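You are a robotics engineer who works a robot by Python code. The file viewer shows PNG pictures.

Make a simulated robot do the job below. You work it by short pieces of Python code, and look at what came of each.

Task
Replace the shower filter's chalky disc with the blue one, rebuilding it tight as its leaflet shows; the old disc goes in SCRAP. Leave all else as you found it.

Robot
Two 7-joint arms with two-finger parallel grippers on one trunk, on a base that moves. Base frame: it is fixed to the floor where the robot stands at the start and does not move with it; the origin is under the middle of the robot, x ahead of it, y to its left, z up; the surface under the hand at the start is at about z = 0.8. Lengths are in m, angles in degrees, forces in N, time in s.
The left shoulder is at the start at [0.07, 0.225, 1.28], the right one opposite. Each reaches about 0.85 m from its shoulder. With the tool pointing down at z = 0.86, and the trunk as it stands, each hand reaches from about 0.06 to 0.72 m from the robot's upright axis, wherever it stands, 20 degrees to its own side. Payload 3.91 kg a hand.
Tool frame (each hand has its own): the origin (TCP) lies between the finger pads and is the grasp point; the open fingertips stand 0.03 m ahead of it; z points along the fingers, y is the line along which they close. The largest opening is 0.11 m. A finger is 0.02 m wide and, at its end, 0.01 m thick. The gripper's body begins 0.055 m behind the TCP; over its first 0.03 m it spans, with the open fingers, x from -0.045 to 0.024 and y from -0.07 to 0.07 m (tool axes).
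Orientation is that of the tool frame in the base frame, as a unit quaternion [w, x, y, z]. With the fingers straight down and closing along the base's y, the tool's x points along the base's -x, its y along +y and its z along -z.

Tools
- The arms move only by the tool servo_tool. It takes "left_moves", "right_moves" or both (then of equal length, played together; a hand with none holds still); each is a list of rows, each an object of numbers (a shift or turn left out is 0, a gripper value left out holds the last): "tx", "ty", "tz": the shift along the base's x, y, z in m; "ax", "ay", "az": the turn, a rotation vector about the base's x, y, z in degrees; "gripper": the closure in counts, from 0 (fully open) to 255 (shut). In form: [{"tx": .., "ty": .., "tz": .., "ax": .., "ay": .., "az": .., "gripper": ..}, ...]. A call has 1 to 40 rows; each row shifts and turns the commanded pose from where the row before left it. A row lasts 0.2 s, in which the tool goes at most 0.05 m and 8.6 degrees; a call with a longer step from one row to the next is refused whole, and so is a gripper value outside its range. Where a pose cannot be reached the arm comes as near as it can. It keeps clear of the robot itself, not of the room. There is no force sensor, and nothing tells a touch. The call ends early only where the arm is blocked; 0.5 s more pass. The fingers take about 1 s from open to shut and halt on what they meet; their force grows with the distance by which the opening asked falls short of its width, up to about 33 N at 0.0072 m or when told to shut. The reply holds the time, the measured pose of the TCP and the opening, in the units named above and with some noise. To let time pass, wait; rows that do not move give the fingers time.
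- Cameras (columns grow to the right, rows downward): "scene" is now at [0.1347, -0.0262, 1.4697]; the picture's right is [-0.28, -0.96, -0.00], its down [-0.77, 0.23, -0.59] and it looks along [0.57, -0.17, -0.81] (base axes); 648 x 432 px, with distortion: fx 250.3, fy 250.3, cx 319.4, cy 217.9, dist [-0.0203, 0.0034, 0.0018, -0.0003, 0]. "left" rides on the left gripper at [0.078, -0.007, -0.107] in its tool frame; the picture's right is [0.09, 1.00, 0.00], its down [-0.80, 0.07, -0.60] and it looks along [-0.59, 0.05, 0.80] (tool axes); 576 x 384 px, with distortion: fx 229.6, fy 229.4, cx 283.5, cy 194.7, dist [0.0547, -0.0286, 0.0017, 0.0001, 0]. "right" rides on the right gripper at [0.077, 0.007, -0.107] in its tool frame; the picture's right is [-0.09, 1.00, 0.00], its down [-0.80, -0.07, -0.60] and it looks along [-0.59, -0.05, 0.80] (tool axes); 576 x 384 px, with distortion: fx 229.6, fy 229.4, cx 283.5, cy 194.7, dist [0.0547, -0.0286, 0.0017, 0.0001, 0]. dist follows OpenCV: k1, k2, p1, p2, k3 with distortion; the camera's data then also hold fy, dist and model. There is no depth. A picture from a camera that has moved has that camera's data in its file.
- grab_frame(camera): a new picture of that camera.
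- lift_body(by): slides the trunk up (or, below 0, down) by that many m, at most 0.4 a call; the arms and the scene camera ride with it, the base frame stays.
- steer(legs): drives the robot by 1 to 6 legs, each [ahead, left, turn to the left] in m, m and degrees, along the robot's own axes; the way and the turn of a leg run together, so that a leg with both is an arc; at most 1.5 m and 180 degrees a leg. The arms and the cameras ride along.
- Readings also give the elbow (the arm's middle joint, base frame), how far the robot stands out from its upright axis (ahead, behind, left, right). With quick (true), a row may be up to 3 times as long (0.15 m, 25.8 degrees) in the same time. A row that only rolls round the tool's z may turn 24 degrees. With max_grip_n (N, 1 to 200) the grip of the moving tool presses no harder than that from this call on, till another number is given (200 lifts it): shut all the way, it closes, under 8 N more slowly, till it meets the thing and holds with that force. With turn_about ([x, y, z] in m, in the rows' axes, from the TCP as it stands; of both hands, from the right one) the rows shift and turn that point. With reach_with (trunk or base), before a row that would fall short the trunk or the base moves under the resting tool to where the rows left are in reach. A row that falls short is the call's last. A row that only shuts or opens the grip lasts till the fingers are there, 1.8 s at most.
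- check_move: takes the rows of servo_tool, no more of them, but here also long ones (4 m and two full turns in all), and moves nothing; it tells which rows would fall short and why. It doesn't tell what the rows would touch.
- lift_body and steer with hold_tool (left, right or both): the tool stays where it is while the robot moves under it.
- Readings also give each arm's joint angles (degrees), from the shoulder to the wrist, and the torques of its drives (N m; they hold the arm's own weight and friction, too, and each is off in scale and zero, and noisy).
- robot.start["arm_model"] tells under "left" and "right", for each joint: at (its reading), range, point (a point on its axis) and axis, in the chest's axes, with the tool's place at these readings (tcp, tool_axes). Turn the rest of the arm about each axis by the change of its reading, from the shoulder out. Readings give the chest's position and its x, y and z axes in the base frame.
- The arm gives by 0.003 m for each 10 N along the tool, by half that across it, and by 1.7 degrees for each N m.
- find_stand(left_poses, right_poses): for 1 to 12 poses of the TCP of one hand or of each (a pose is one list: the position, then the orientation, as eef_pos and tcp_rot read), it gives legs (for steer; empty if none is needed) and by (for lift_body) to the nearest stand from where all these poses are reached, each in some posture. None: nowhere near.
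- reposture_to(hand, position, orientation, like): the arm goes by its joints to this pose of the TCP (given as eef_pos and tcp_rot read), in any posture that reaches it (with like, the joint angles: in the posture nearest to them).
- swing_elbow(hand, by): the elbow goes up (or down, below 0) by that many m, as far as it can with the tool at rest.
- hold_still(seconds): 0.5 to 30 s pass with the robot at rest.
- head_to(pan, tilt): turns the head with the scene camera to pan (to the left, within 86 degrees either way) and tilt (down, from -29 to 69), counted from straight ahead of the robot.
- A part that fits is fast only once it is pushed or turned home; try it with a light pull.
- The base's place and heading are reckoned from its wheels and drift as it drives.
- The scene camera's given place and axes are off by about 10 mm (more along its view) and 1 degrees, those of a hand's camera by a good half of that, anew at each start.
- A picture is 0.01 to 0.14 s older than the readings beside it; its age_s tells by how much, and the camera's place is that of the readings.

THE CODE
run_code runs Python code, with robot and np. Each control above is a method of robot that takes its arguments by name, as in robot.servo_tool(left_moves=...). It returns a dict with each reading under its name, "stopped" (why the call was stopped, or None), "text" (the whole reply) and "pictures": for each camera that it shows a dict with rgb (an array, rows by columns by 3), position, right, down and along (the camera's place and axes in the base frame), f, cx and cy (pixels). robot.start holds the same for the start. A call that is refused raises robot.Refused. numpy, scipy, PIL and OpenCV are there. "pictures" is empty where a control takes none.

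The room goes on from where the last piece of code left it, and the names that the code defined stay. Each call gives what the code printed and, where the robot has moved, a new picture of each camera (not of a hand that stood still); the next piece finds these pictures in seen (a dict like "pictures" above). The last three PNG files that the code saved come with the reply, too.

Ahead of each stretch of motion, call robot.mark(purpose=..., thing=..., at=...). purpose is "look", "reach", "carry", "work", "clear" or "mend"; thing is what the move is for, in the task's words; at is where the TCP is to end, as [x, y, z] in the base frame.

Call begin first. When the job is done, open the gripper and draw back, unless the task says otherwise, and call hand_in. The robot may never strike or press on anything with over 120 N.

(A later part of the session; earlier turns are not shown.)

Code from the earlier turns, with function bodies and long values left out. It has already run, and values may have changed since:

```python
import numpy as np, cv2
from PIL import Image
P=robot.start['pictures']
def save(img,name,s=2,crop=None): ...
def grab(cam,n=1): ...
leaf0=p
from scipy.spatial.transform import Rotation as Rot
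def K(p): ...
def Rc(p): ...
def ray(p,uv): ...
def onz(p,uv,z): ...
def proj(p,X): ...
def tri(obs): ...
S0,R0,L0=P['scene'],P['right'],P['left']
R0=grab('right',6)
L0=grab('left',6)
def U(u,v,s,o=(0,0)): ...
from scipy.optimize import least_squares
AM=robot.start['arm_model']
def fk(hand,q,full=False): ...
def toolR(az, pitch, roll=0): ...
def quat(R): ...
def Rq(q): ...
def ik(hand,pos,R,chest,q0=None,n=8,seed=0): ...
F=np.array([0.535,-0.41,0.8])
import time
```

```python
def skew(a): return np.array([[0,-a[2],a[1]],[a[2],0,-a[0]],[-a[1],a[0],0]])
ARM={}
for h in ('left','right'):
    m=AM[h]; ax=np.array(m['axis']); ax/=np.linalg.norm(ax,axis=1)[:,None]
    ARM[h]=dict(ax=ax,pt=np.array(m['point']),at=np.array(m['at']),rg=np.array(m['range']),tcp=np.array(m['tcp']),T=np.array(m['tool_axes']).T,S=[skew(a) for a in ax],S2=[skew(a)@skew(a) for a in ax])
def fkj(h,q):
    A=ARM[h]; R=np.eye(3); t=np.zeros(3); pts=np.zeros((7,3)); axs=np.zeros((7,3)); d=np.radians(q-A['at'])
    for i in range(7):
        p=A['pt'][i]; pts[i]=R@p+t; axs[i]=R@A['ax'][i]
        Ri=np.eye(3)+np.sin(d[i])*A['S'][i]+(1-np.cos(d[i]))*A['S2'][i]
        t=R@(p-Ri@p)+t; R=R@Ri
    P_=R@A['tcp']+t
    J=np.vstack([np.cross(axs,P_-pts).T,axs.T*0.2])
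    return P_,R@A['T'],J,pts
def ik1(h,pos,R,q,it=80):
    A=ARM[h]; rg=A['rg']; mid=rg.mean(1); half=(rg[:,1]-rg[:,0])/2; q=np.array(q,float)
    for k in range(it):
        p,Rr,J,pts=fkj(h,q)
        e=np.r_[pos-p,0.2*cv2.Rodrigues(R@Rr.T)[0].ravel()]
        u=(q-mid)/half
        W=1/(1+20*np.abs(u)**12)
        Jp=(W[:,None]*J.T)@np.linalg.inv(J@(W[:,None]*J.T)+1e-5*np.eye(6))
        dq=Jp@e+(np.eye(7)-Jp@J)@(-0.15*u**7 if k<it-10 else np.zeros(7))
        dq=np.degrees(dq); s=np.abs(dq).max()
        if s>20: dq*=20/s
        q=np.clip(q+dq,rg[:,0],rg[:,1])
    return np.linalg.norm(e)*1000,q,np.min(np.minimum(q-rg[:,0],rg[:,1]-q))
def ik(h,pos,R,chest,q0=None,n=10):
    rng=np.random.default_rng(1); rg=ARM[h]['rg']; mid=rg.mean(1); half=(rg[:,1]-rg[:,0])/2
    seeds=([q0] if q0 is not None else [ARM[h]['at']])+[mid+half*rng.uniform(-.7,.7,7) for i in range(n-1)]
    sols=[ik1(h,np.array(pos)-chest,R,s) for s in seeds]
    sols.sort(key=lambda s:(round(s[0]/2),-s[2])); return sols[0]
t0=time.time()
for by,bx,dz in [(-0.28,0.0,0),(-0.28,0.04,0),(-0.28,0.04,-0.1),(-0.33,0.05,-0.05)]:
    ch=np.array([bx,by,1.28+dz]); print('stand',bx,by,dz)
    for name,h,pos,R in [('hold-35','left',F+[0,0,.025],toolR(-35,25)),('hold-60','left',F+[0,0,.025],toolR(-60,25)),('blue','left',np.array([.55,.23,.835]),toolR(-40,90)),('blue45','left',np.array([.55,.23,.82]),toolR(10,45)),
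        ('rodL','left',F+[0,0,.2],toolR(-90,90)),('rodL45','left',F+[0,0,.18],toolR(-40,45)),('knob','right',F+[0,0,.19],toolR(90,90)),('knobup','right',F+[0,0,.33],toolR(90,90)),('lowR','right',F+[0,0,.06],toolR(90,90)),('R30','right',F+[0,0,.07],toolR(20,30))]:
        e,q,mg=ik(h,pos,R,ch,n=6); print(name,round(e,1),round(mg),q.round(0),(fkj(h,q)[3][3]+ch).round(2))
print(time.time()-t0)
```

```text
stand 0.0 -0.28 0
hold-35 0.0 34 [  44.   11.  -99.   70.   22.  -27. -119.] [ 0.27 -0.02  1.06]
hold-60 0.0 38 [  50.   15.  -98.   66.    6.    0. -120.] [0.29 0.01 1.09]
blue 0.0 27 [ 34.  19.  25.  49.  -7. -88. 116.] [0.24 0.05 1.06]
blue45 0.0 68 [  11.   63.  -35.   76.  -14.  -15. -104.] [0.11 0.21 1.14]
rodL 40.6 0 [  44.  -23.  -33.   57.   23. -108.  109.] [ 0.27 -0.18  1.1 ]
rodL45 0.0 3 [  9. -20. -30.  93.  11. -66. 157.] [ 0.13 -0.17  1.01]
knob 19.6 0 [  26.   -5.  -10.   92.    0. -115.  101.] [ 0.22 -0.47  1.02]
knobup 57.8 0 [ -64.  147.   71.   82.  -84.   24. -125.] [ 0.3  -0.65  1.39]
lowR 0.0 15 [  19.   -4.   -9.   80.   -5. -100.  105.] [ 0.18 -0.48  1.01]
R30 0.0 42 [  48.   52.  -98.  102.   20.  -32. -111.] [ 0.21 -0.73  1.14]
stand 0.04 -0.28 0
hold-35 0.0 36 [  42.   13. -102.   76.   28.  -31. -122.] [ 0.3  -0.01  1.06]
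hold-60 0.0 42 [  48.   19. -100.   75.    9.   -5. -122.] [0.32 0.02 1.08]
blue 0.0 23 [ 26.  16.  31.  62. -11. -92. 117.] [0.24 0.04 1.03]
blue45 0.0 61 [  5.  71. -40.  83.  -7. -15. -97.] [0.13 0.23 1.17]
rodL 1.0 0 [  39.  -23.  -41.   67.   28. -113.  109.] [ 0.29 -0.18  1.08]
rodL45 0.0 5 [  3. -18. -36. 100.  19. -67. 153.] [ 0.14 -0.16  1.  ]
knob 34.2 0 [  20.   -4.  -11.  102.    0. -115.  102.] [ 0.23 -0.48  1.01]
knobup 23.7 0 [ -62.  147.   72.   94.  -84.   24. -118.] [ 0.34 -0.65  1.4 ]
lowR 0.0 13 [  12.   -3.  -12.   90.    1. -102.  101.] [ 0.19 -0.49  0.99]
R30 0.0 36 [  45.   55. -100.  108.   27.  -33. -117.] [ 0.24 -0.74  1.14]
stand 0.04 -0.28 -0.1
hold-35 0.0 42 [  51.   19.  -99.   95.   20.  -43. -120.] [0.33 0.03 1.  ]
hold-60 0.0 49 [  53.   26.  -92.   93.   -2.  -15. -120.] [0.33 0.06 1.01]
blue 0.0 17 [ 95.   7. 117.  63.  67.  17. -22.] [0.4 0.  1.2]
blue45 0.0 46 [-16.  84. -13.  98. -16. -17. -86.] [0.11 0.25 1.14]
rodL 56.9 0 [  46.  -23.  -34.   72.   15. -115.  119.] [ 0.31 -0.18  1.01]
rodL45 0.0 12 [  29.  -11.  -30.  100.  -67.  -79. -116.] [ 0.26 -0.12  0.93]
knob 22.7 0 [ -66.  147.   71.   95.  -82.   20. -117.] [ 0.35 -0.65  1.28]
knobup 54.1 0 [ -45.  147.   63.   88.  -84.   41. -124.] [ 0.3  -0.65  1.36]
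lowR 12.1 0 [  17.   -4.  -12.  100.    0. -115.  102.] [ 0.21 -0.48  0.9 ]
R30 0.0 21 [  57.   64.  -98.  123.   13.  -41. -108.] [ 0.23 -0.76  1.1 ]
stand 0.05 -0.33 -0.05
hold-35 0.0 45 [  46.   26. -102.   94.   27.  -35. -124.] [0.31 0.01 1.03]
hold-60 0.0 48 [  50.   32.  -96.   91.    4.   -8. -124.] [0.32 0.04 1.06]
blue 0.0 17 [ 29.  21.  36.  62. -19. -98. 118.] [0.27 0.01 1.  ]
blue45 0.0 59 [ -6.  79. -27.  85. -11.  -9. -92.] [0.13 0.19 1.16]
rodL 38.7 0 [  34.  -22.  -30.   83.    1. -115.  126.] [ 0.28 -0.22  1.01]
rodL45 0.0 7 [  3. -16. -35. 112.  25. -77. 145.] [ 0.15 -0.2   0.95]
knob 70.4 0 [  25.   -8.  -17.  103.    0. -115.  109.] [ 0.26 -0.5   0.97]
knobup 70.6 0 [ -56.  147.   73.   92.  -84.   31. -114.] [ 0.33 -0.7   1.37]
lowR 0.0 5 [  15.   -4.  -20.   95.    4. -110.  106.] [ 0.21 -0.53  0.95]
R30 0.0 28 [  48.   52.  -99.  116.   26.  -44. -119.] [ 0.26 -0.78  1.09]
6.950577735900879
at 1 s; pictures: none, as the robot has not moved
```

```python
def ikall(h,pos,R,chest,n=16,free7=False):
    rng=np.random.default_rng(2); rg=ARM[h]['rg']; mid=rg.mean(1); half=(rg[:,1]-rg[:,0])/2
    old=rg[6].copy()
    if free7: rg[6]=[-2000,2000]
    seeds=[ARM[h]['at'],np.array([20,10,-10,80,0,-90,0.]),np.array([110,20,-120,80,-60,40,0.]),np.array([0,120,0,100,-60,40,0.]),np.array([90,10,110,60,60,20,0.])]+[mid+half*rng.uniform(-.8,.8,7) for i in range(n-5)]
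    sols=[ik1(h,np.array(pos)-chest,R,s,60) for s in seeds]
    rg[6]=old
    return sols
t0=time.time()
for by in (-0.12,-0.2,-0.28):
  for dz in (0,0.08,0.16):
    ch=np.array([0.03,by,1.28+dz]); print('stand',by,dz)
    for name,h,pos,R,f7 in [('hold-60','left',F+[0,0,.025],toolR(-60,25),0),('knob','right',F+[0,0,.19],toolR(90,90),1),('knobup','right',F+[0,0,.31],toolR(90,90),1),('lowR','right',F+[0,0,.03],toolR(90,90),1)]:
        sols=ikall(h,pos,R,ch,5,f7)
        print('  ',name,[(round(e),round(mg),q.round(0).astype(int).tolist()) for e,q,mg in sols if e<3][:4])
print(time.time()-t0)
```

```text
stand -0.12 0
   hold-60 [(0, 10, [45, -13, -96, 40, 4, -2, -123])]
   knob [(0, 6, [-57, 141, 34, 96, -54, 22, 231]), (0, 12, [108, 48, -121, 92, -72, 11, -137]), (0, 6, [-57, 141, 34, 96, -54, 22, -129]), (0, 2, [120, -21, 140, 96, 50, 24, -71])]
   knobup [(0, 8, [-46, 139, 41, 95, -71, 30, 225]), (0, 7, [130, 44, -132, 94, -77, 27, -137]), (0, 8, [-46, 139, 41, 95, -71, 30, -135]), (0, 2, [136, -21, 139, 98, 56, 38, -70])]
   lowR [(0, 17, [14, 4, 0, 83, 31, -98, 58]), (0, 20, [76, 45, -105, 76, -64, -4, -148]), (0, 3, [93, -20, 135, 80, 47, 10, -63])]
stand -0.12 0.08
   hold-60 []
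   knob [(1, 0, [-66, 147, 27, 91, -40, 19, 236]), (0, 5, [15, 2, 8, 94, 1, -110, 81]), (0, 16, [92, 48, -113, 86, -68, 3, -141]), (1, 0, [-66, 147, 27, 91, -40, 19, -124])]
   knobup [(0, 8, [-54, 139, 38, 96, -61, 24, 229]), (0, 10, [116, 47, -125, 94, -74, 16, -137]), (0, 8, [-54, 139, 38, 96, -61, 24, -131]), (0, 1, [126, -22, 140, 98, 51, 28, -71])]
   lowR [(0, 21, [16, -2, 7, 68, 34, -83, 50]), (0, 26, [64, 38, -100, 62, -58, -6, -156]), (0, 6, [77, -17, 128, 65, 47, 5, -54])]
stand -0.12 0.16
   hold-60 []
   knob [(0, 17, [14, 4, 0, 83, 31, -98, 58]), (0, 20, [76, 45, -105, 76, -64, -4, -148]), (0, 3, [93, -20, 135, 80, 47, 10, -63])]
   knobup [(0, 4, [-62, 143, 31, 94, -48, 20, 233]), (0, 14, [100, 48, -117, 90, -70, 7, -139]), (0, 4, [-62, 143, 31, 94, -48, 20, -127]), (0, 2, [114, -21, 139, 94, 49, 20, -70])]
   lowR [(0, 21, [20, -2, 13, 50, 17, -68, 62]), (0, 34, [54, 26, -99, 39, -50, -2, -165]), (0, 11, [58, -12, 108, 39, 51, -3, -32])]
stand -0.2 0
   hold-60 [(0, 4, [10, -19, -19, 58, -27, -19, 158]), (0, 4, [10, -19, -19, 58, -27, -19, 158]), (0, 26, [50, 3, -103, 60, 9, -6, -117])]
   knob [(0, 0, [-64, 147, 46, 96, -59, 19, 240]), (0, 14, [107, 38, -120, 94, -70, 12, -126]), (0, 0, [-64, 147, 46, 96, -59, 19, -120])]
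   knobup [(0, 3, [-53, 144, 54, 96, -75, 28, 235]), (0, 11, [128, 35, -127, 96, -73, 29, -125]), (0, 3, [-53, 144, 54, 96, -75, 28, -125])]
   lowR [(0, 17, [13, 2, -10, 84, 31, -98, 68]), (0, 20, [77, 35, -107, 77, -64, -5, -138])]
stand -0.2 0.08
   hold-60 [(0, 3, [23, -20, -17, 27, -26, -1, 153]), (0, 3, [23, -20, -17, 27, -26, -1, 153]), (0, 14, [40, -9, -100, 32, 11, 9, -122])]
   knob [(0, 5, [14, 0, -2, 95, 1, -110, 91]), (0, 16, [92, 38, -114, 88, -68, 3, -130])]
   knobup [(0, 2, [-60, 145, 49, 97, -64, 21, 238]), (0, 13, [114, 38, -122, 96, -71, 17, -125]), (0, 2, [-60, 145, 49, 97, -64, 21, -122])]
   lowR [(0, 19, [14, -4, -3, 70, 30, -84, 64]), (0, 25, [64, 30, -101, 63, -59, -9, -147]), (1, 0, [83, -23, 141, 69, 37, 11, -54])]
stand -0.2 0.16
   hold-60 []
   knob [(0, 17, [13, 2, -10, 84, 31, -98, 68]), (0, 20, [77, 35, -107, 77, -64, -5, -138])]
   knobup [(0, 15, [99, 38, -117, 91, -69, 7, -128])]
   lowR [(0, 20, [17, -3, 1, 53, 9, -70, 81]), (0, 32, [55, 19, -99, 41, -52, -7, -158]), (0, 4, [64, -19, 126, 46, 41, 9, -39])]
stand -0.28 0
   hold-60 [(0, 6, [4, -17, -7, 69, -39, -26, 156]), (0, 6, [4, -17, -7, 69, -39, -26, 156]), (0, 40, [51, 17, -103, 73, 10, -4, -119])]
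   knob [(0, 15, [106, 27, -118, 92, -69, 14, -116])]
   knobup [(0, 13, [125, 25, -123, 94, -71, 31, -115])]
   lowR [(0, 17, [16, -1, -21, 81, 35, -98, 75]), (0, 19, [78, 24, -108, 75, -65, -4, -129])]
stand -0.28 0.08
   hold-60 [(0, 8, [13, -15, -6, 45, -37, -12, 148]), (0, 8, [13, -15, -6, 45, -37, -12, 148]), (0, 30, [43, 7, -104, 50, 15, 7, -120])]
   knob [(0, 5, [16, -3, -12, 93, 2, -110, 100]), (0, 17, [92, 26, -114, 85, -67, 4, -121])]
   knobup [(0, 15, [113, 26, -120, 93, -69, 19, -115])]
   lowR [(0, 17, [14, -6, -13, 69, 21, -84, 83]), (0, 23, [65, 19, -102, 59, -61, -10, -140])]
stand -0.28 0.16
   hold-60 []
   knob [(0, 17, [16, -1, -21, 81, 35, -98, 75]), (0, 19, [78, 24, -108, 75, -65, -4, -129])]
   knobup [(2, 0, [18, -4, -12, 97, 1, -115, 101]), (0, 16, [99, 27, -116, 89, -68, 9, -118])]
   lowR [(0, 19, [19, -4, -11, 50, -1, -69, 103]), (0, 31, [55, 8, -99, 35, -53, -9, -154])]
3.9067628383636475
at 1 s; pictures: none, as the robot has not moved
```

```python
print('iron tip',tri([(S0,U(1322,575,2.5)),(R0,U(228,245,3))]))
robot.mark(purpose="reach",thing="shower filter",at=[0.417,-0.679,1.186])
r=robot.steer(legs=[[0.02,-0.27,0]])
print(r['text'])
r=robot.head_to(pan=-10,tilt=42)
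print(r['text'])
```

```text
iron tip (array([ 0.3761, -0.8233,  0.7824]), [array([-0.4, -0.1]), array([-0.6, -0.3])])
time_s: 4.2
left_eef_pos: [0.5355, -0.3103, 1.1875]
left_tcp_rot: [0.001, 0.0, 1.0, 0.002]
left_grip_width: 0.11
left_joint angles: [125.2, -3.5, -111.4, 67.1, -83.8, 41.0, 156.1]
left_joint torques: [17.79, 5.61, 5.03, -4.9, 0.19, -0.21, 0.06]
left_elbow: [0.3366, -0.0822, 1.4463]
right_eef_pos: [0.4141, -0.6801, 1.1856]
right_tcp_rot: [-0.001, 0.001, 1.0, 0.002]
right_grip_width: 0.1099
right_joint angles: [-0.6, 139.8, -1.2, 112.7, -63.7, 44.0, 123.3]
right_joint torques: [8.28, 8.07, 5.17, -5.07, -0.02, 0.11, -0.05]
right_elbow: [0.1093, -0.6867, 1.5094]
trunk travel left (down, up): [-0.775, 0.165]
robot x, y, heading: [0.0165, -0.269, -0.0]
stands out: [0.566, 0.265, 0.28, 0.499]
chest position: [0.0237, -0.2739, 1.2791]
chest axes: [[1.0, -0.0017, -0.0038], [0.0017, 1.0, 0.0033], [0.0038, -0.0033, 1.0]]
head pan, tilt: [-18.1, 12.1]
time_s: 5.5
left_eef_pos: [0.5339, -0.3081, 1.1878]
left_tcp_rot: [0.001, 0.0, 1.0, 0.002]
left_grip_width: 0.11
left_joint angles: [125.2, -3.4, -111.4, 67.2, -83.7, 41.0, 156.1]
left_joint torques: [17.79, 5.42, 4.53, -4.23, 0.16, -0.18, -0.02]
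left_elbow: [0.337, -0.0818, 1.4454]
right_eef_pos: [0.4142, -0.6796, 1.1851]
right_tcp_rot: [-0.001, 0.001, 1.0, 0.001]
right_grip_width: 0.1099
right_joint angles: [-0.5, 139.8, -1.2, 112.8, -63.7, 44.0, 123.3]
right_joint torques: [7.85, 7.37, 5.02, -5.34, 0.04, 0.05, -0.06]
right_elbow: [0.1093, -0.6867, 1.5094]
trunk travel left (down, up): [-0.775, 0.165]
robot x, y, heading: [0.0165, -0.2689, -0.0]
stands out: [0.566, 0.265, 0.281, 0.497]
chest position: [0.0248, -0.271, 1.2801]
chest axes: [[1.0, -0.0014, -0.0037], [0.0014, 1.0, 0.002], [0.0037, -0.0021, 1.0]]
head pan, tilt: [-10.0, 42.1]
at 6 s; pictures: scene, right, left
```

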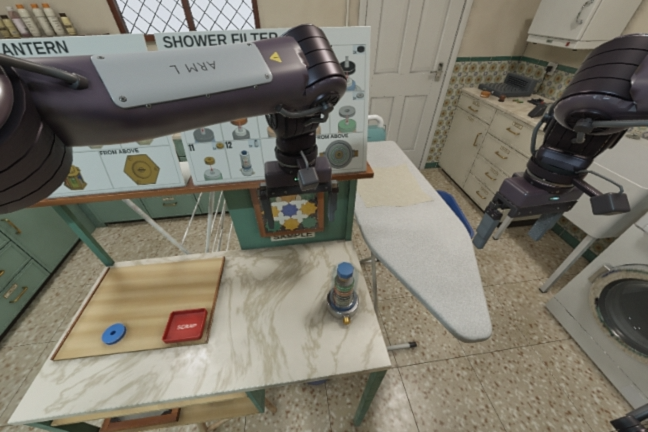

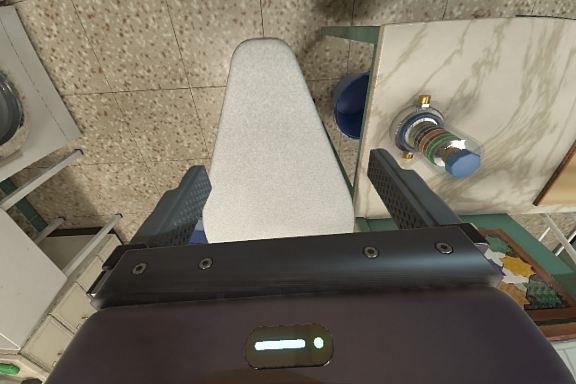

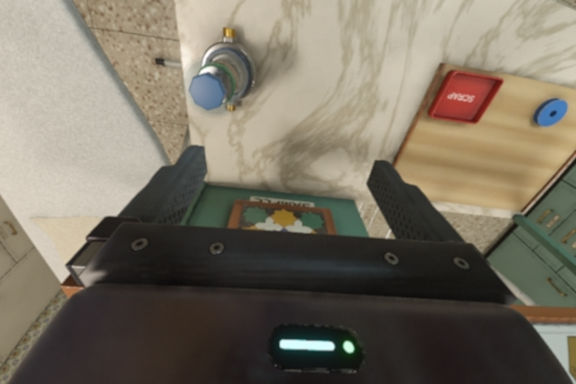

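```python
views={}
def snap(name,cam,n=4):
    rs=[robot.grab_frame(camera=cam) for i in range(n)]
    ps=[r['pictures'][cam] for r in rs]
    p=dict(ps[-1]); p['rgb']=np.mean([q['rgb'].astype(np.float32) for q in ps],0).round().astype(np.uint8)
    for k in ('position','right','down','along'): p[k]=np.mean([q[k] for q in ps],0)
    p['cam']=cam
    if cam!='scene' and cam+'_eef_pos' in rs[0]:
        p['tcp']=np.mean([r[cam+'_eef_pos'] for r in rs],0)
        p['Rt']=Rot.from_matrix([Rq(r[cam+'_tcp_rot']) for r in rs]).mean().as_matrix()
    views[name]=p; return p
r=robot.grab_frame(camera='left'); print(r.keys()); print(r['text'])
S1=snap('S1','scene',6);L1=snap('L1','left',6);R1=snap('R1','right',6)
for k in range(4):
    r=robot.grab_frame(camera='right'); print(r['pictures']['right']['position'],r['pictures']['right']['along'],r.get('right_eef_pos'))
def rect(p,z,x0=0.33,x1=0.82,y0=-0.56,y1=0.42,res=0.001):
    xs=np.arange(x1,x0,-res); ys=np.arange(y1,y0,-res)
    X,Y=np.meshgrid(xs,ys,indexing='ij'); pts=np.c_[X.ravel(),Y.ravel(),np.full(X.size,z)]
    uv=pj(p,pts).reshape(X.shape+(2,)).astype(np.float32)
    return cv2.remap(p['rgb'],uv[...,0],uv[...,1],cv2.INTER_CUBIC)
def pj(p,X):
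    Xc=(np.atleast_2d(X)-np.array(p['position']))@Rc(p)
    z=np.maximum(Xc[:,2],1e-4); x=Xc[:,0]/z; y=Xc[:,1]/z; r2=x*x+y*y; k1,k2,p1,p2,k3=p['dist']
    bad=r2>3.2
    f=1+k1*r2+k2*r2*r2
    u=(x*f+2*p1*x*y+p2*(r2+2*x*x))*p['f']+p['cx']; v=(y*f+p1*(r2+2*y*y)+2*p2*x*y)*p['fy']+p['cy']
    u[bad]=-999; return np.c_[u,v]
Image.fromarray(np.vstack([rect(p,0.8) for p in (S1,L1,R1)])).save('a.png')
save(R1['rgb'],'b.png',10,(380,85,495,190))
save(L1['rgb'],'c.png',10,(180,20,265,120))
```

```text
dict_keys(['stopped', 'text', 'taken', 'pictures'])
taken
[ 0.3376 -0.6732  1.2924] [ 0.5895 -0.0506 -0.8061] None
[ 0.3376 -0.6732  1.2924] [ 0.5895 -0.0506 -0.8061] None
[ 0.3376 -0.6732  1.2924] [ 0.5895 -0.0506 -0.8061] None
[ 0.3376 -0.6732  1.2924] [ 0.5895 -0.0506 -0.8061] None
at 6 s; pictures: a.png, b.png, c.png
```

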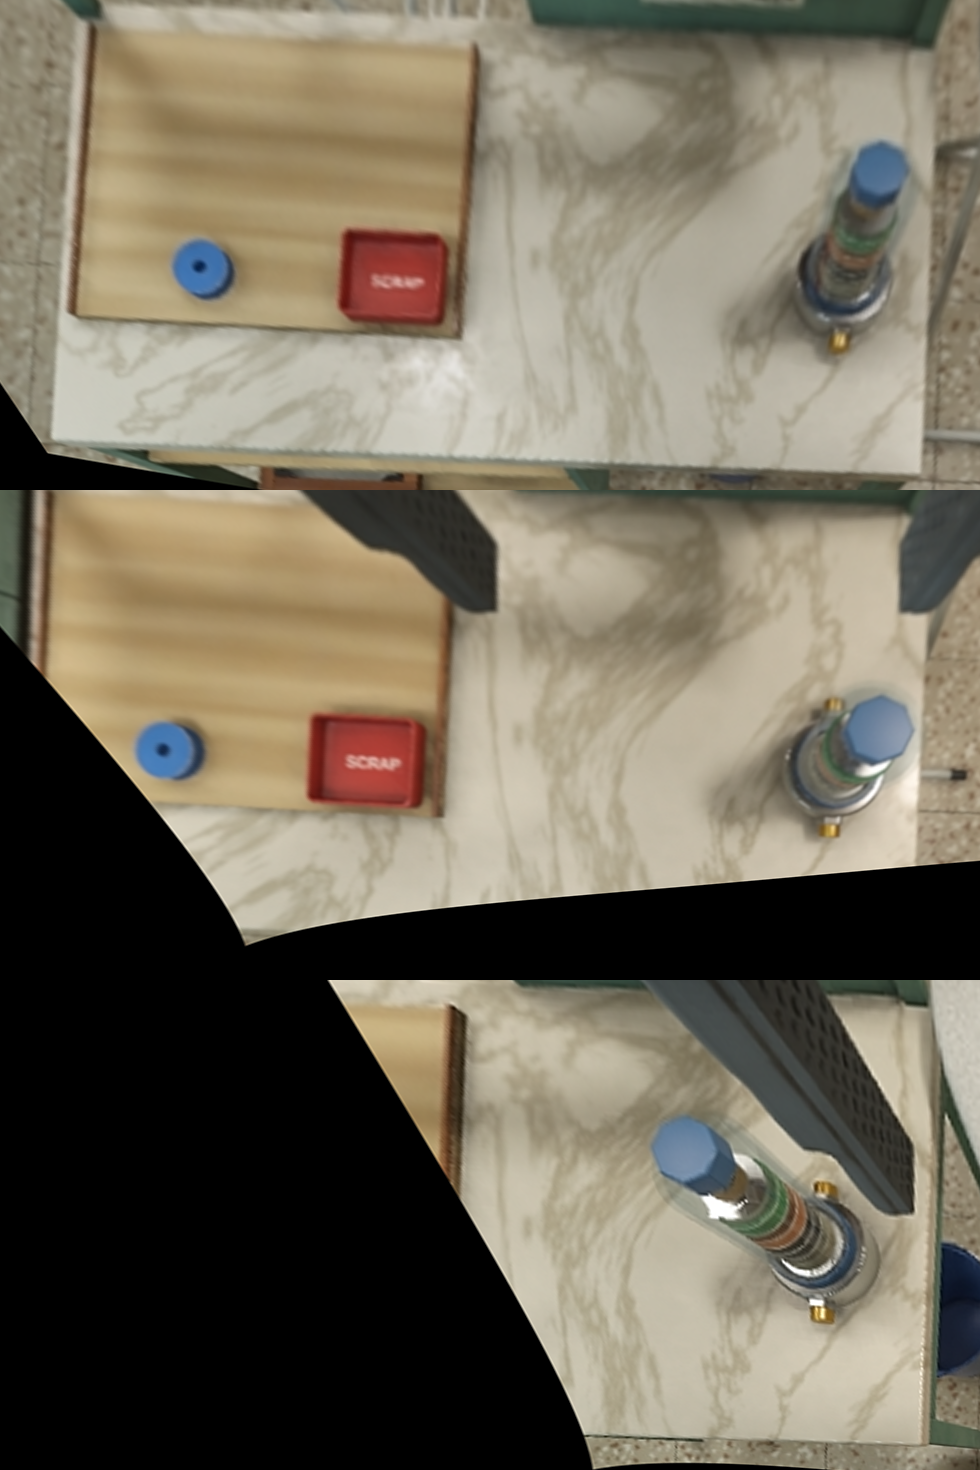

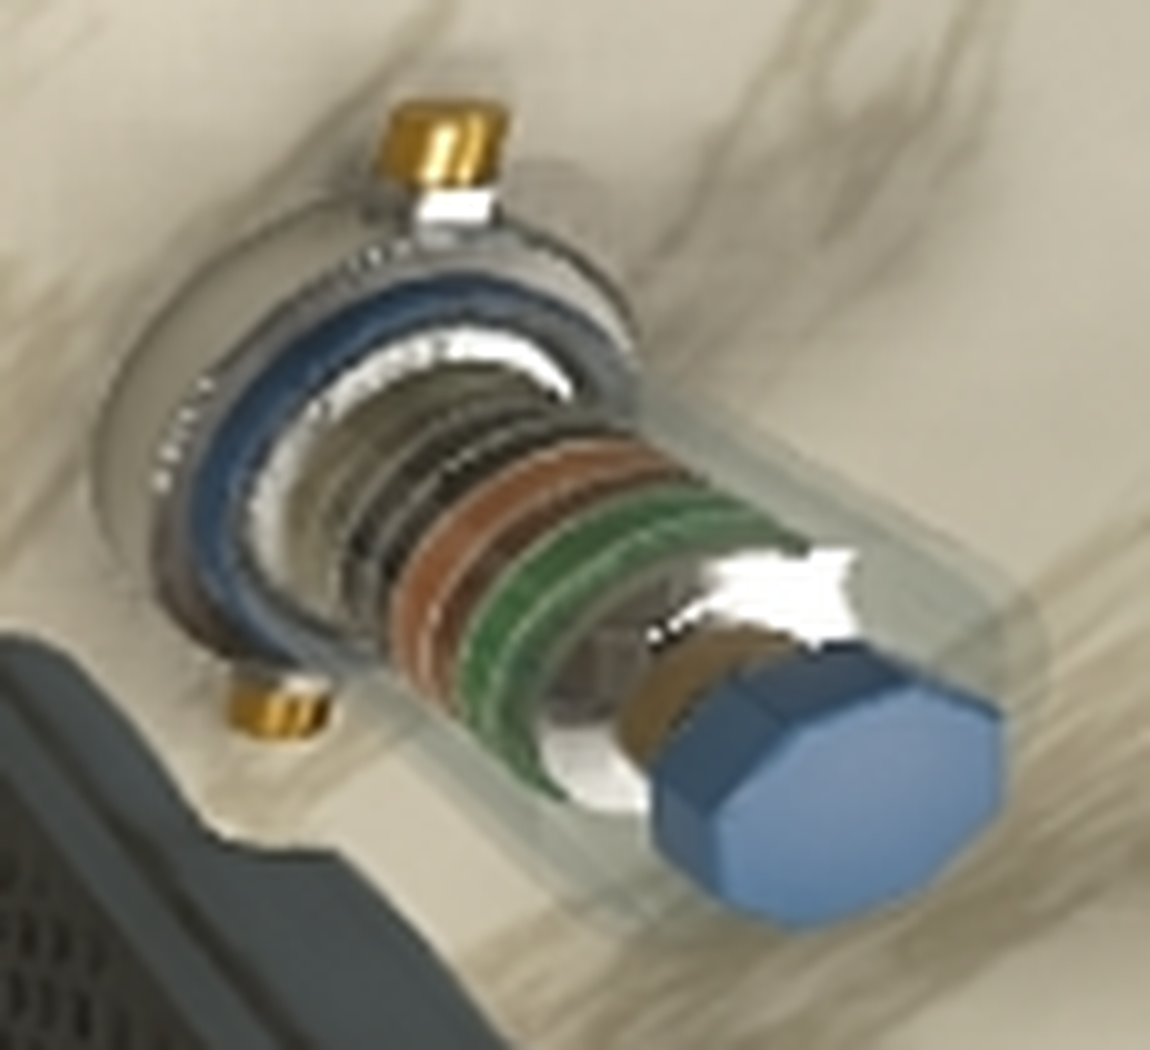

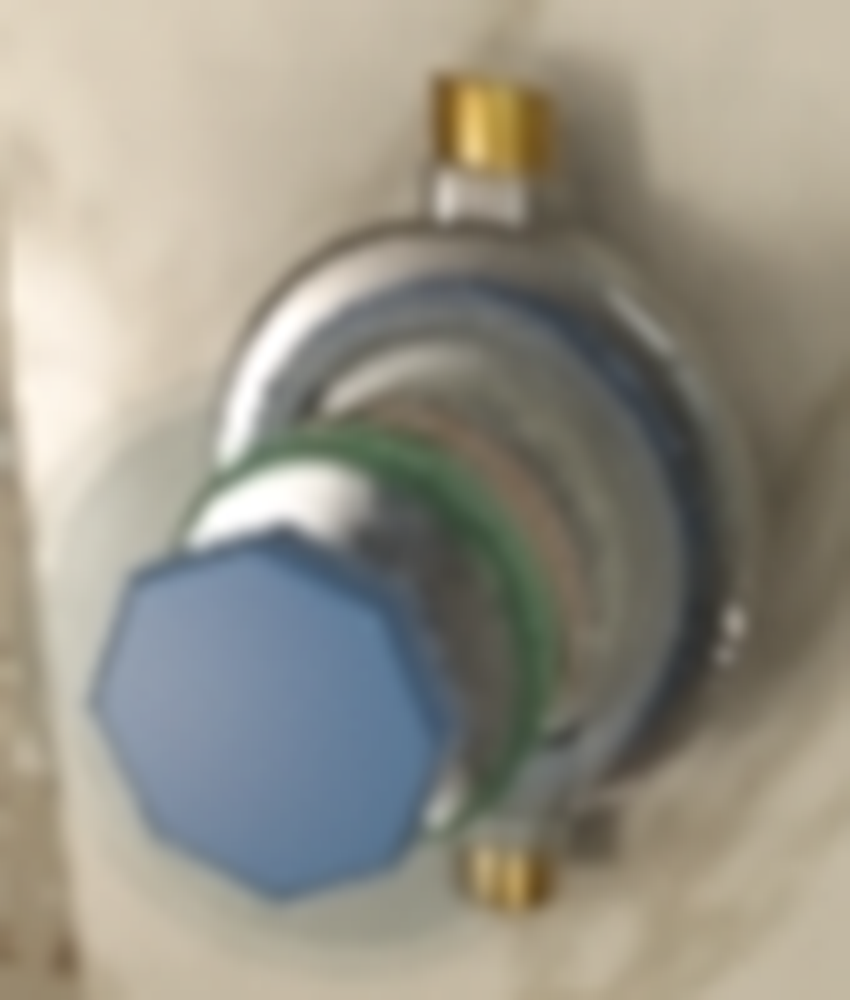

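```python
for n,p,c in (('S0',S0,'scene'),('L0',L0,'left'),('R0',R0,'right')):
    p['cam']=c; p['ses']=0; views[n]=p
# nominal mounts
MOUNT={}
for h in ('left','right'):
    p=P[h]; Rt=Rq(robot.start[h+'_tcp_rot']); t=np.array(robot.start[h+'_eef_pos'])
    MOUNT[h]=(Rt.T@(p['position']-t), Rt.T@Rc(p)); print(h,MOUNT[h])
def toolcam(h):
    p=dict(P[h]); p['position']=MOUNT[h][0]; p['right'],p['down'],p['along']=MOUNT[h][1].T; p['cam']=h; return p
for h,img in (('left',L1),('right',R1)):
    pts=[[sx*.01,sy*.055,.03] for sy in(-1,1) for sx in (1,-1)]+[[.01,sy*.065,.03] for sy in (-1,1)]
    uv=pj(toolcam(h),np.array(pts)); print(h,uv)
def gridcrop(img,box,s,step=10,marks=()):
    x0,y0,x1,y1=box
    im=cv2.resize(np.ascontiguousarray(img[y0:y1,x0:x1]),None,fx=s,fy=s,interpolation=cv2.INTER_CUBIC)
    for u,v in marks: cv2.circle(im,(int(round((u-x0+.5)*s-.5)),int(round((v-y0+.5)*s-.5))),3,(255,0,0),-1)
    return im
ims=[]
for h,img in (('left',L1),('right',R0)):
    pts=[[sx*.01,sy*.055,.03] for sy in(-1,1) for sx in (1,-1)]+[[.01,sy*.065,.03] for sy in (-1,1)]
    uv=pj(toolcam(h),np.array(pts))
    ims.append(np.hstack([gridcrop(img['rgb'],(160,135,230,205),10,marks=uv),gridcrop(img['rgb'],(350,135,420,205),10,marks=uv)]))
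Image.fromarray(np.vstack(ims)).save('a.png')
```

```text
left (array([ 0.077 , -0.0079, -0.1079]), array([[ 0.0908, -0.8002, -0.5928],
       [ 0.9959,  0.0729,  0.0541],
       [-0.0001, -0.5953,  0.8035]]))
right (array([ 0.0778,  0.0054, -0.1072]), array([[-0.0879, -0.8009, -0.5923],
       [ 0.9961, -0.07  , -0.0532],
       [ 0.0011, -0.5947,  0.804 ]]))
left [[200.5374 144.8893]
 [204.2029 171.7653]
 [368.4154 158.8658]
 [359.6654 183.7486]
 [184.3655 143.4633]
 [383.2497 160.0256]]
right [[202.2    160.1052]
 [210.5983 184.931 ]
 [370.4333 146.6395]
 [366.3896 173.4321]
 [187.3503 161.2208]
 [386.6585 145.2671]]
at 6 s; pictures: a.png
```

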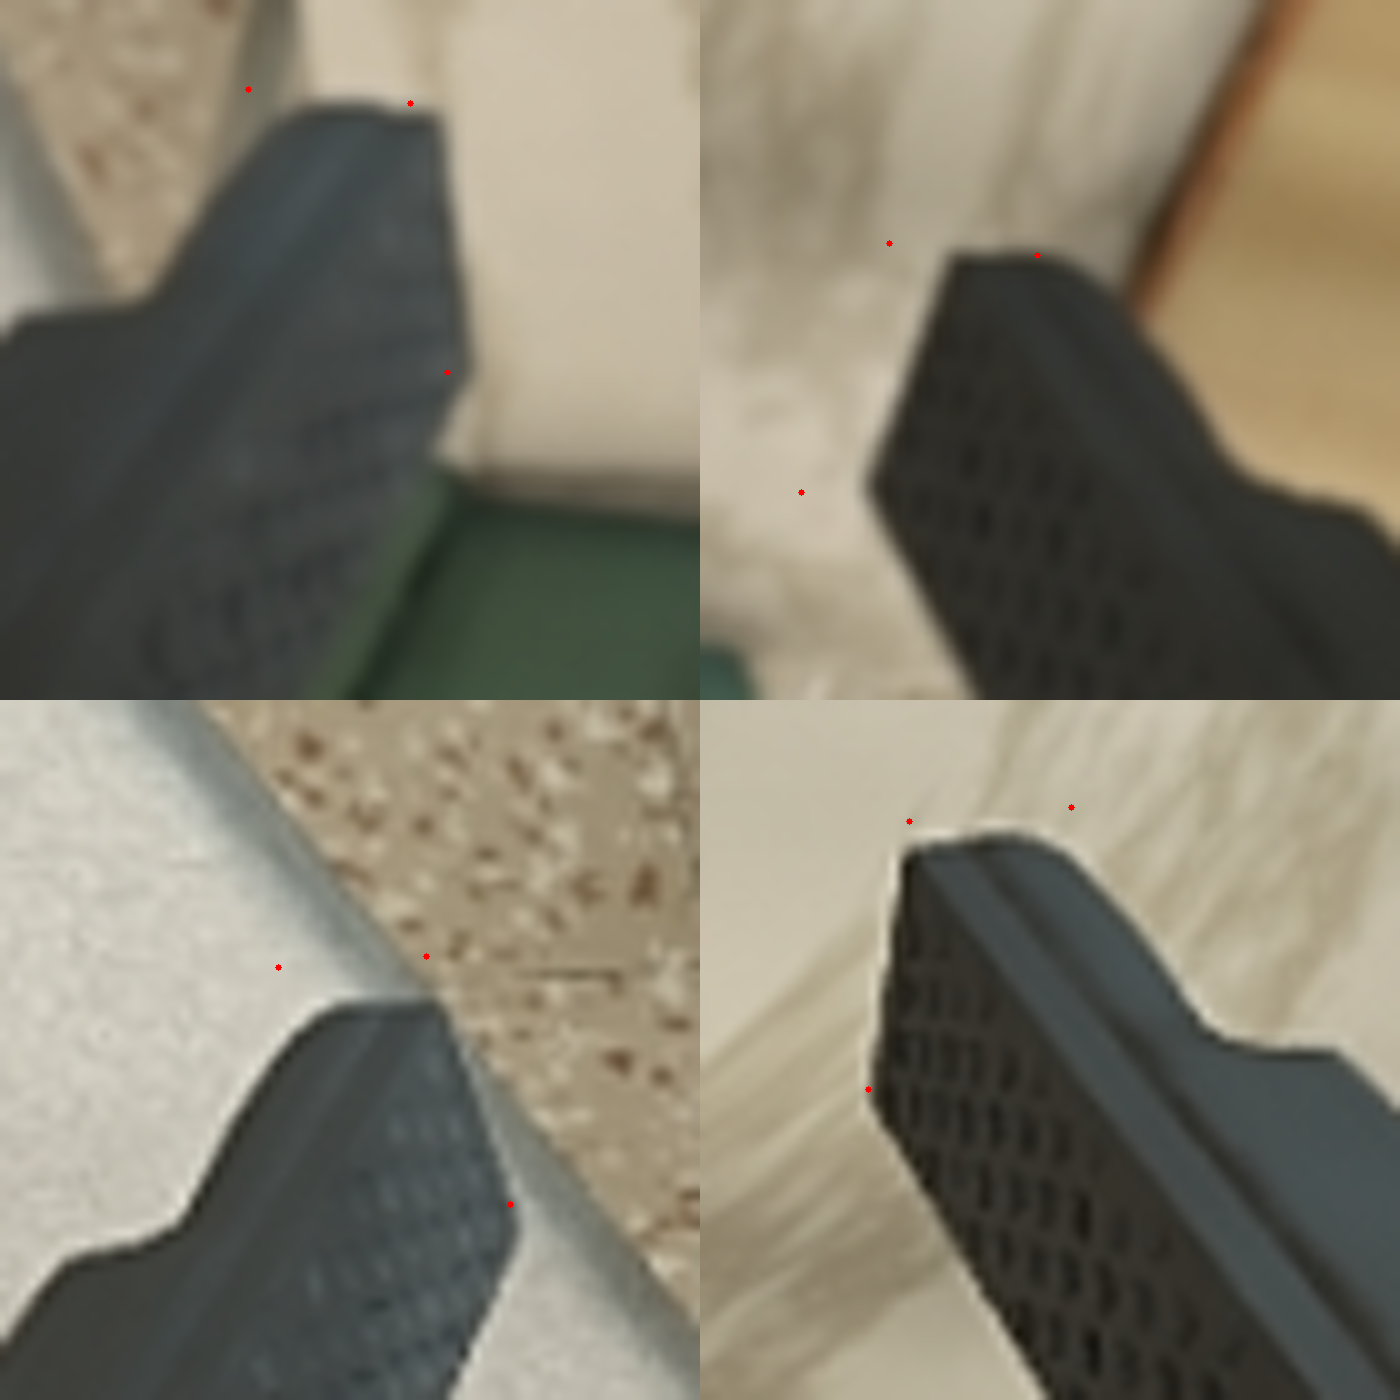

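```python
MS={'left':[],'right':[]}
def addmount(r,pics=None):
    pics=pics or r['pictures']
    for h in ('left','right'):
        if h in pics:
            p=pics[h]; Rt=Rq(r[h+'_tcp_rot']); t=np.array(r[h+'_eef_pos'])
            MS[h].append((Rt.T@(p['position']-t), Rt.T@Rc(p)))
            MOUNT[h]=(np.median([m[0] for m in MS[h]],0),Rot.from_matrix([m[1] for m in MS[h]]).mean().as_matrix())
addmount(dict(left_eef_pos=[0.5339,-0.3081,1.1878],left_tcp_rot=[0.001,0,1,0.002],right_eef_pos=[0.4142,-0.6796,1.1851],right_tcp_rot=[-0.001,0.001,1,0.001]),dict(left=L1,right=R1))
print(MOUNT)
MOUNT['left']=(np.array([0.0778,-0.007,-0.1072]),MOUNT['left'][1]); MOUNT['right']=(np.array([0.0772,0.0066,-0.1072]),MOUNT['right'][1])
FING={'left':[U(441,117,10,(160,135)),U(472,372,10,(160,135)),U(251,255,10,(350,135)),U(166,486,10,(350,135))],
      'right':[U(440,300,10,(160,135)),U(520,538,10,(160,135)),U(205,150,10,(350,135)),U(170,398,10,(350,135))]}
SCR={'left':[U(*a,3) for a in [(418,733),(650,744),(1174,775),(1385,790)]],'right':[U(*a,3) for a in [(419,805),(617,790),(1112,756),(1332,744)]]}
CAL=dict(left=np.zeros(6),right=np.zeros(6),scene=np.zeros(6),ses=np.zeros(3),zt=0.8)
def cor(p,cal=None):
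    cal=cal or CAL; d=cal[p['cam']]; R=Rc(p); q=dict(p)
    pos=np.array(p['position'])+R@d[:3]; R=R@cv2.Rodrigues(d[3:6].astype(float))[0]
    if p.get('ses',1)==0:
        s=cal['ses']; Rz=cv2.Rodrigues(np.array([0,0,s[2]]))[0]; pos=Rz@pos+[s[0],s[1],0]; R=Rz@R
    q['position']=pos; q['right'],q['down'],q['along']=R.T; return q
def hp(im,s1=1.5,s2=7):
    g=im.astype(np.float32); g=np.log(g[...,2]+10)
    return cv2.GaussianBlur(g,(0,0),s1)-cv2.GaussianBlur(g,(0,0),s2)
BOX=dict(x0=0.33,x1=0.82,y0=-0.56,y1=0.42)
def tomap(x,y): return int(round((BOX['x1']-x)*1000)),int(round((BOX['y1']-y)*1000))
REFV=None
def match(name,pts,refimg,rad,hw=20,thr=0.75):
    p=cor(views[name]); im=rect(p,CAL['zt']); g=hp(im); out={}
    valid=cv2.erode((im.min(2)>70).astype(np.uint8),np.ones((5,5)))
    for k,(x,y) in enumerate(pts):
        i,j=tomap(x,y)
        if min(i,j)-hw-rad<0 or i+hw+rad>=g.shape[0] or j+hw+rad>=g.shape[1]: continue
        T=refimg[i-hw:i+hw+1,j-hw:j+hw+1]
        c=cv2.matchTemplate(g[i-hw-rad:i+hw+rad+1,j-hw-rad:j+hw+rad+1],T,cv2.TM_CCOEFF_NORMED)
        a,b=np.unravel_index(c.argmax(),c.shape)
        if c[a,b]<thr or a in(0,2*rad) or b in (0,2*rad): continue
        if valid[i+a-rad-hw:i+a-rad+hw,j+b-rad-hw:j+b-rad+hw].mean()<0.99: continue
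        w=c[a-1:a+2,b-1:b+2]; gx=np.array([w[2,1]-w[0,1],w[1,2]-w[1,0]])/2
        H=np.array([[w[2,1]+w[0,1]-2*w[1,1],(w[2,2]+w[0,0]-w[0,2]-w[2,0])/4],[0,w[1,2]+w[1,0]-2*w[1,1]]]);H[1,0]=H[0,1]
        ev=np.linalg.eigvalsh(-H)
        if ev[0]<0.004: continue
        d=-np.linalg.solve(H,gx)
        if np.abs(d).max()>1.5: continue
        X=np.array([x-(a-rad+d[0])/1000,y-(b-rad+d[1])/1000,CAL['zt']])
        out[k]=pj(p,X)[0]
    return out
GP=[(x,y) for x in np.arange(0.39,0.76,0.02) for y in np.arange(-0.47,0.36,0.02) if (y<-0.075 or x<0.465)]
OBS={}
def rematch(refs,names,rad):
    for rf in refs:
        pr=cor(views[rf]); im=rect(pr,CAL['zt']); g=hp(im)
        own=match(rf,GP,g,2)
        for n in names:
            if n==rf: continue
            m=match(n,GP,g,rad); ks=[k for k in m if k in own]
            OBS[(rf,n)]=(np.array([pj(pr,[*GP[k],CAL['zt']])[0] for k in ks]).reshape(-1,2),np.array([m[k] for k in ks]).reshape(-1,2))
def rays(p,uv):
    x=cv2.undistortPointsIter(np.array(uv,np.float64).reshape(-1,1,2),K(p),np.array(p['dist'],float),None,None,(3,30,1e-9))[:,0]
    return np.c_[x,np.ones(len(x))]
def planept(p,xn,z):
    d=xn@Rc(p).T; o=p['position']; return o+d*((z-o[2])/d[:,2])[:,None]
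def BA(verbose=True):
    pre=[(a,b,rays(views[a],ua),rays(views[b],ub)) for (a,b),(ua,ub) in OBS.items() if len(ua)>2]
    names=sorted({n for a,b,_,_ in pre for n in (a,b)})
    def unpack(v): return dict(left=v[0:6],right=v[6:12],scene=v[12:18],ses=v[18:21],zt=v[21])
    def f(v,rep=False):
        cal=unpack(v); res=[]; cv={}
        for i,n in enumerate(names):
            q=cor(views[n],cal); e=v[29+6*i:35+6*i]
            R=Rc(q)@cv2.Rodrigues(e[3:].copy())[0]; q['position']=q['position']+e[:3]; q['right'],q['down'],q['along']=R.T; cv[n]=q
            sc=3 if views[n]['cam']=='scene' else 1
            res.append(e/np.array([.0004]*3+[.001]*3)/sc*0.5)
        for a,b,xa,xb in pre:
            A=planept(cv[a],xa,cal['zt']); B=planept(cv[b],xb,cal['zt'])
            sig=0.4/230*np.hypot(np.linalg.norm(A-cv[a]['position'],axis=1),np.linalg.norm(B-cv[b]['position'],axis=1))
            e=(A-B)[:,:2]/sig[:,None]
            if rep: print(a,b,len(e),np.round(np.median(np.linalg.norm(A-B,axis=1))*1000,2),end='; ')
            e=e/np.sqrt(np.sqrt(1+(e**2).sum(1)/2))[:,None]/np.sqrt(np.sqrt(1+(e**2).sum(1)/8))[:,None]
            res.append(e.ravel()*0.4)
        w,zt,xo=v[22],v[23],v[24]; sx,sz,y1,y2=v[25:29]
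        for h in ('left','right'):
            tc=cor(toolcam(h),cal)
            e=pj(tc,np.array([[xo+sx_*w,sy*.055,zt] for sy in(-1,1) for sx_ in (1,-1)]))-np.array(FING[h]); res.append(e.ravel()/0.5)
            e2=pj(tc,np.array([[sx,y,sz] for y in (-y2,-y1,y1,y2)]))-np.array(SCR[h]); res.append(e2.ravel()/0.7)
            if rep: print('\n',h,e.ravel().round(1),e2.ravel().round(1))
        res.append(np.r_[v[0:12]/np.array(([.003]*3+[.006]*3)*2),v[12:18]/np.array([.007]*3+[.012]*3),v[18:21]/[.005,.005,.006],(v[21]-.8)/.02,(w-.01)/.001,(zt-.03)/.001,xo/.0003])
        return np.concatenate(res)
    v0=np.r_[CAL['left'],CAL['right'],CAL['scene'],CAL['ses'],CAL['zt'],CAL.get('g',[.01,.03,0,.024,-.062,.025,.045]),np.zeros(6*len(names))]
    o=least_squares(f,v0,x_scale=0.003,max_nfev=30)
    v=o.x; CAL.update(unpack(v)); CAL['g']=v[22:29]; f(v,verbose)
    C=np.linalg.pinv(o.jac.T@o.jac); sd=np.sqrt(np.diag(C))
    for k in CAL: print(k,np.round(CAL[k],4))
    print('sd mm/mrad',(sd[:22]*1000).round(1))
rematch(['R0','L1'],['S0','L0','R0','S1','L1','R1'],25)
BA()
rematch(['R0','L1','S1'],['S0','L0','R0','S1','L1','R1'],6)
BA()
```

```text
{'left': (array([ 0.0755, -0.0077, -0.1064]), array([[ 0.0867, -0.8031, -0.5894],
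       [ 0.9962,  0.0715,  0.0492],
       [ 0.0026, -0.5915,  0.8063]])), 'right': (array([ 0.0768,  0.0065, -0.1071]), array([[-0.088 , -0.8017, -0.5913],
       [ 0.9961, -0.0716, -0.0511],
       [-0.0014, -0.5935,  0.8048]]))}
R0 S0 168 0.51; R0 L0 95 0.36; R0 S1 205 0.44; R0 L1 133 0.28; R0 R1 124 0.34; L1 S0 169 0.42; L1 L0 178 0.27; L1 R0 139 0.28; L1 S1 198 0.37; L1 R1 119 0.26; 
 left [ 0.1 -0.1  0.3  0.1  0.  -0.3 -0.1  0.5] [-0.1 -0.1 -0.  -0.  -0.   0.1 -0.2 -0.1]

 right [ 0.2  0.3  0.  -0.6  0.3  0.1  0.4  0. ] [-0.3  0.5 -0.1  0.1 -0.1 -0.1 -0.3 -0.4]
left [-0.0037  0.002   0.0034  0.0064  0.0026  0.0017]
right [-0.0027 -0.001  -0.001   0.0064  0.002   0.011 ]
scene [-0.004  -0.0016 -0.0135  0.0125 -0.0065  0.0052]
ses [ 0.0001 -0.0001 -0.    ]
zt 0.7945
g [ 0.0093  0.0301  0.      0.0239 -0.063   0.0244  0.0445]
sd mm/mrad [0.4 0.7 0.8 3.  2.1 1.6 0.2 0.7 0.8 2.6 1.6 1.6 3.1 2.8 2.3 4.8 5.  4.4 1.3 1.6 2.1 2.1]
R0 S0 214 0.34; R0 L0 94 0.37; R0 S1 212 0.31; R0 L1 133 0.26; R0 R1 125 0.31; L1 S0 210 0.28; L1 L0 181 0.26; L1 R0 136 0.23; L1 S1 198 0.22; L1 R1 118 0.2; S1 S0 308 0.31; S1 L0 175 0.3; S1 R0 212 0.34; S1 L1 200 0.23; S1 R1 181 0.23; 
 left [ 0.1 -0.1  0.3  0.1  0.  -0.3 -0.1  0.5] [-0.1 -0.1 -0.  -0.  -0.   0.2 -0.2 -0.1]

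 right [ 0.2  0.3  0.  -0.6  0.3  0.1  0.4  0. ] [-0.3  0.5 -0.1  0.1 -0.1 -0.1 -0.3 -0.4]
left [-0.0037  0.002   0.0034  0.0065  0.0024  0.0016]
right [-0.0027 -0.001  -0.001   0.0066  0.0021  0.0111]
scene [-0.0038 -0.0015 -0.0135  0.0126 -0.0067  0.0054]
ses [ 0.0001 -0.0001 -0.    ]
zt 0.7947
g [ 0.0093  0.0301  0.      0.024  -0.0631  0.0243  0.0444]
sd mm/mrad [0.4 0.7 0.8 2.8 2.  1.6 0.2 0.7 0.8 2.4 1.5 1.5 2.5 2.3 2.2 4.5 4.6 4.3 1.3 1.5 2.  2. ]
at 6 s; pictures: none, as the robot has not moved
```

```python
def C(n): return cor(views[n])
oR1=(380,85); oL1=(180,20); oR0=(250,105)
# knob octagon corners
kL=[(283,548),(380,617),(440,740),(392,853),(283,893),(158,830),(94,705),(138,580)]
kR1=[(787,722),(905,678),(1003,718),(1003,795),(920,880),(805,928),(722,893),(712,812)]
kR0=[(420,748),(513,772),(551,845),(520,924),(428,958),(335,935),(295,865),(325,785)]
def octfit(x):
    cx,cy,z,r,a=x; out=[]
    for n,pts,o in (('L1',kL,oL1),('R1',kR1,oR1),('R0',kR0,oR0)):
        V=np.array([[cx+r*np.cos(a+k*np.pi/4),cy+r*np.sin(a+k*np.pi/4),z] for k in range(8)]); uv=pj(C(n),V)
        for q in pts:
            d=uv-U(*q,10,o); out+=list(d[np.argmin(np.linalg.norm(d,axis=1))])
    return np.array(out)
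c0=tri([(C('L1'),U(*np.mean(kL,0),10,oL1)),(C('R1'),U(*np.mean(kR1,0),10,oR1)),(C('R0'),U(*np.mean(kR0,0),10,oR0))]);print(c0)
o=least_squares(octfit,[*c0[0],.02,0.0],x_scale=[.001]*4+[.05]); print(o.x,np.degrees(o.x[4]),np.abs(o.fun).max())
print('port near',tri([(C('L1'),U(492,122,10,oL1)),(C('R1'),U(445,143,10,oR1)),(C('R0'),U(381,178,10,oR0))]))
print('port far',tri([(C('L1'),U(507,877,10,oL1)),(C('R1'),U(278,712,10,oR1))]))
def circ(c,r,z,n=90):
    t=np.linspace(0,2*np.pi,n); return np.c_[c[0]+r*np.cos(t),c[1]+r*np.sin(t),np.full(n,z)]
def over(n,box,s,curves,p=None):
    p=p or C(n); x0,y0,x1,y1=box
    im=cv2.resize(np.ascontiguousarray(p['rgb'][y0:y1,x0:x1]),None,fx=s,fy=s,interpolation=cv2.INTER_CUBIC)
    cols=[(255,0,0),(0,255,0),(0,0,255),(255,0,255),(0,255,255),(255,255,0)]
    for i,cu in enumerate(curves):
        uv=(pj(p,cu)-[x0,y0]+.5)*s-.5
        for u,v in uv:
            if abs(u)<1e4 and abs(v)<1e4: cv2.circle(im,(int(round(u)),int(round(v))),1,cols[i%6],-1)
    return im
FC=o.x[:2].copy()
cv=[circ(FC,.047,.795),circ(FC,.047,.825),circ(FC,.038,.835),circ(FC,.036,.96),circ(FC,.027,.92),circ(FC,.02,.965)]
Image.fromarray(over('R1',(380,85,495,190),10,cv)).save('a.png')
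Image.fromarray(over('L0',(0,10,130,130),9,cv)).save('b.png')
Image.fromarray(over('S1',(315,250,375,335),12,cv)).save('c.png')
```

```text
(array([ 0.5381, -0.4101,  0.9754]), [array([-0.2,  0.1]), array([0.1, 0.3]), array([ 0.1, -0.4])])
[ 0.5386 -0.41    0.9752  0.0211 -0.0361] -2.065794233136551 2.637096902426748
port near (array([ 0.4788, -0.4082,  0.8143]), [array([-0. , -0.2]), array([-0.1, -0.1]), array([0.1, 0.2])])
port far (array([ 0.6017, -0.4126,  0.8136]), [array([-0. ,  0.1]), array([ 0. , -0.1])])
at 6 s; pictures: a.png, b.png, c.png
```

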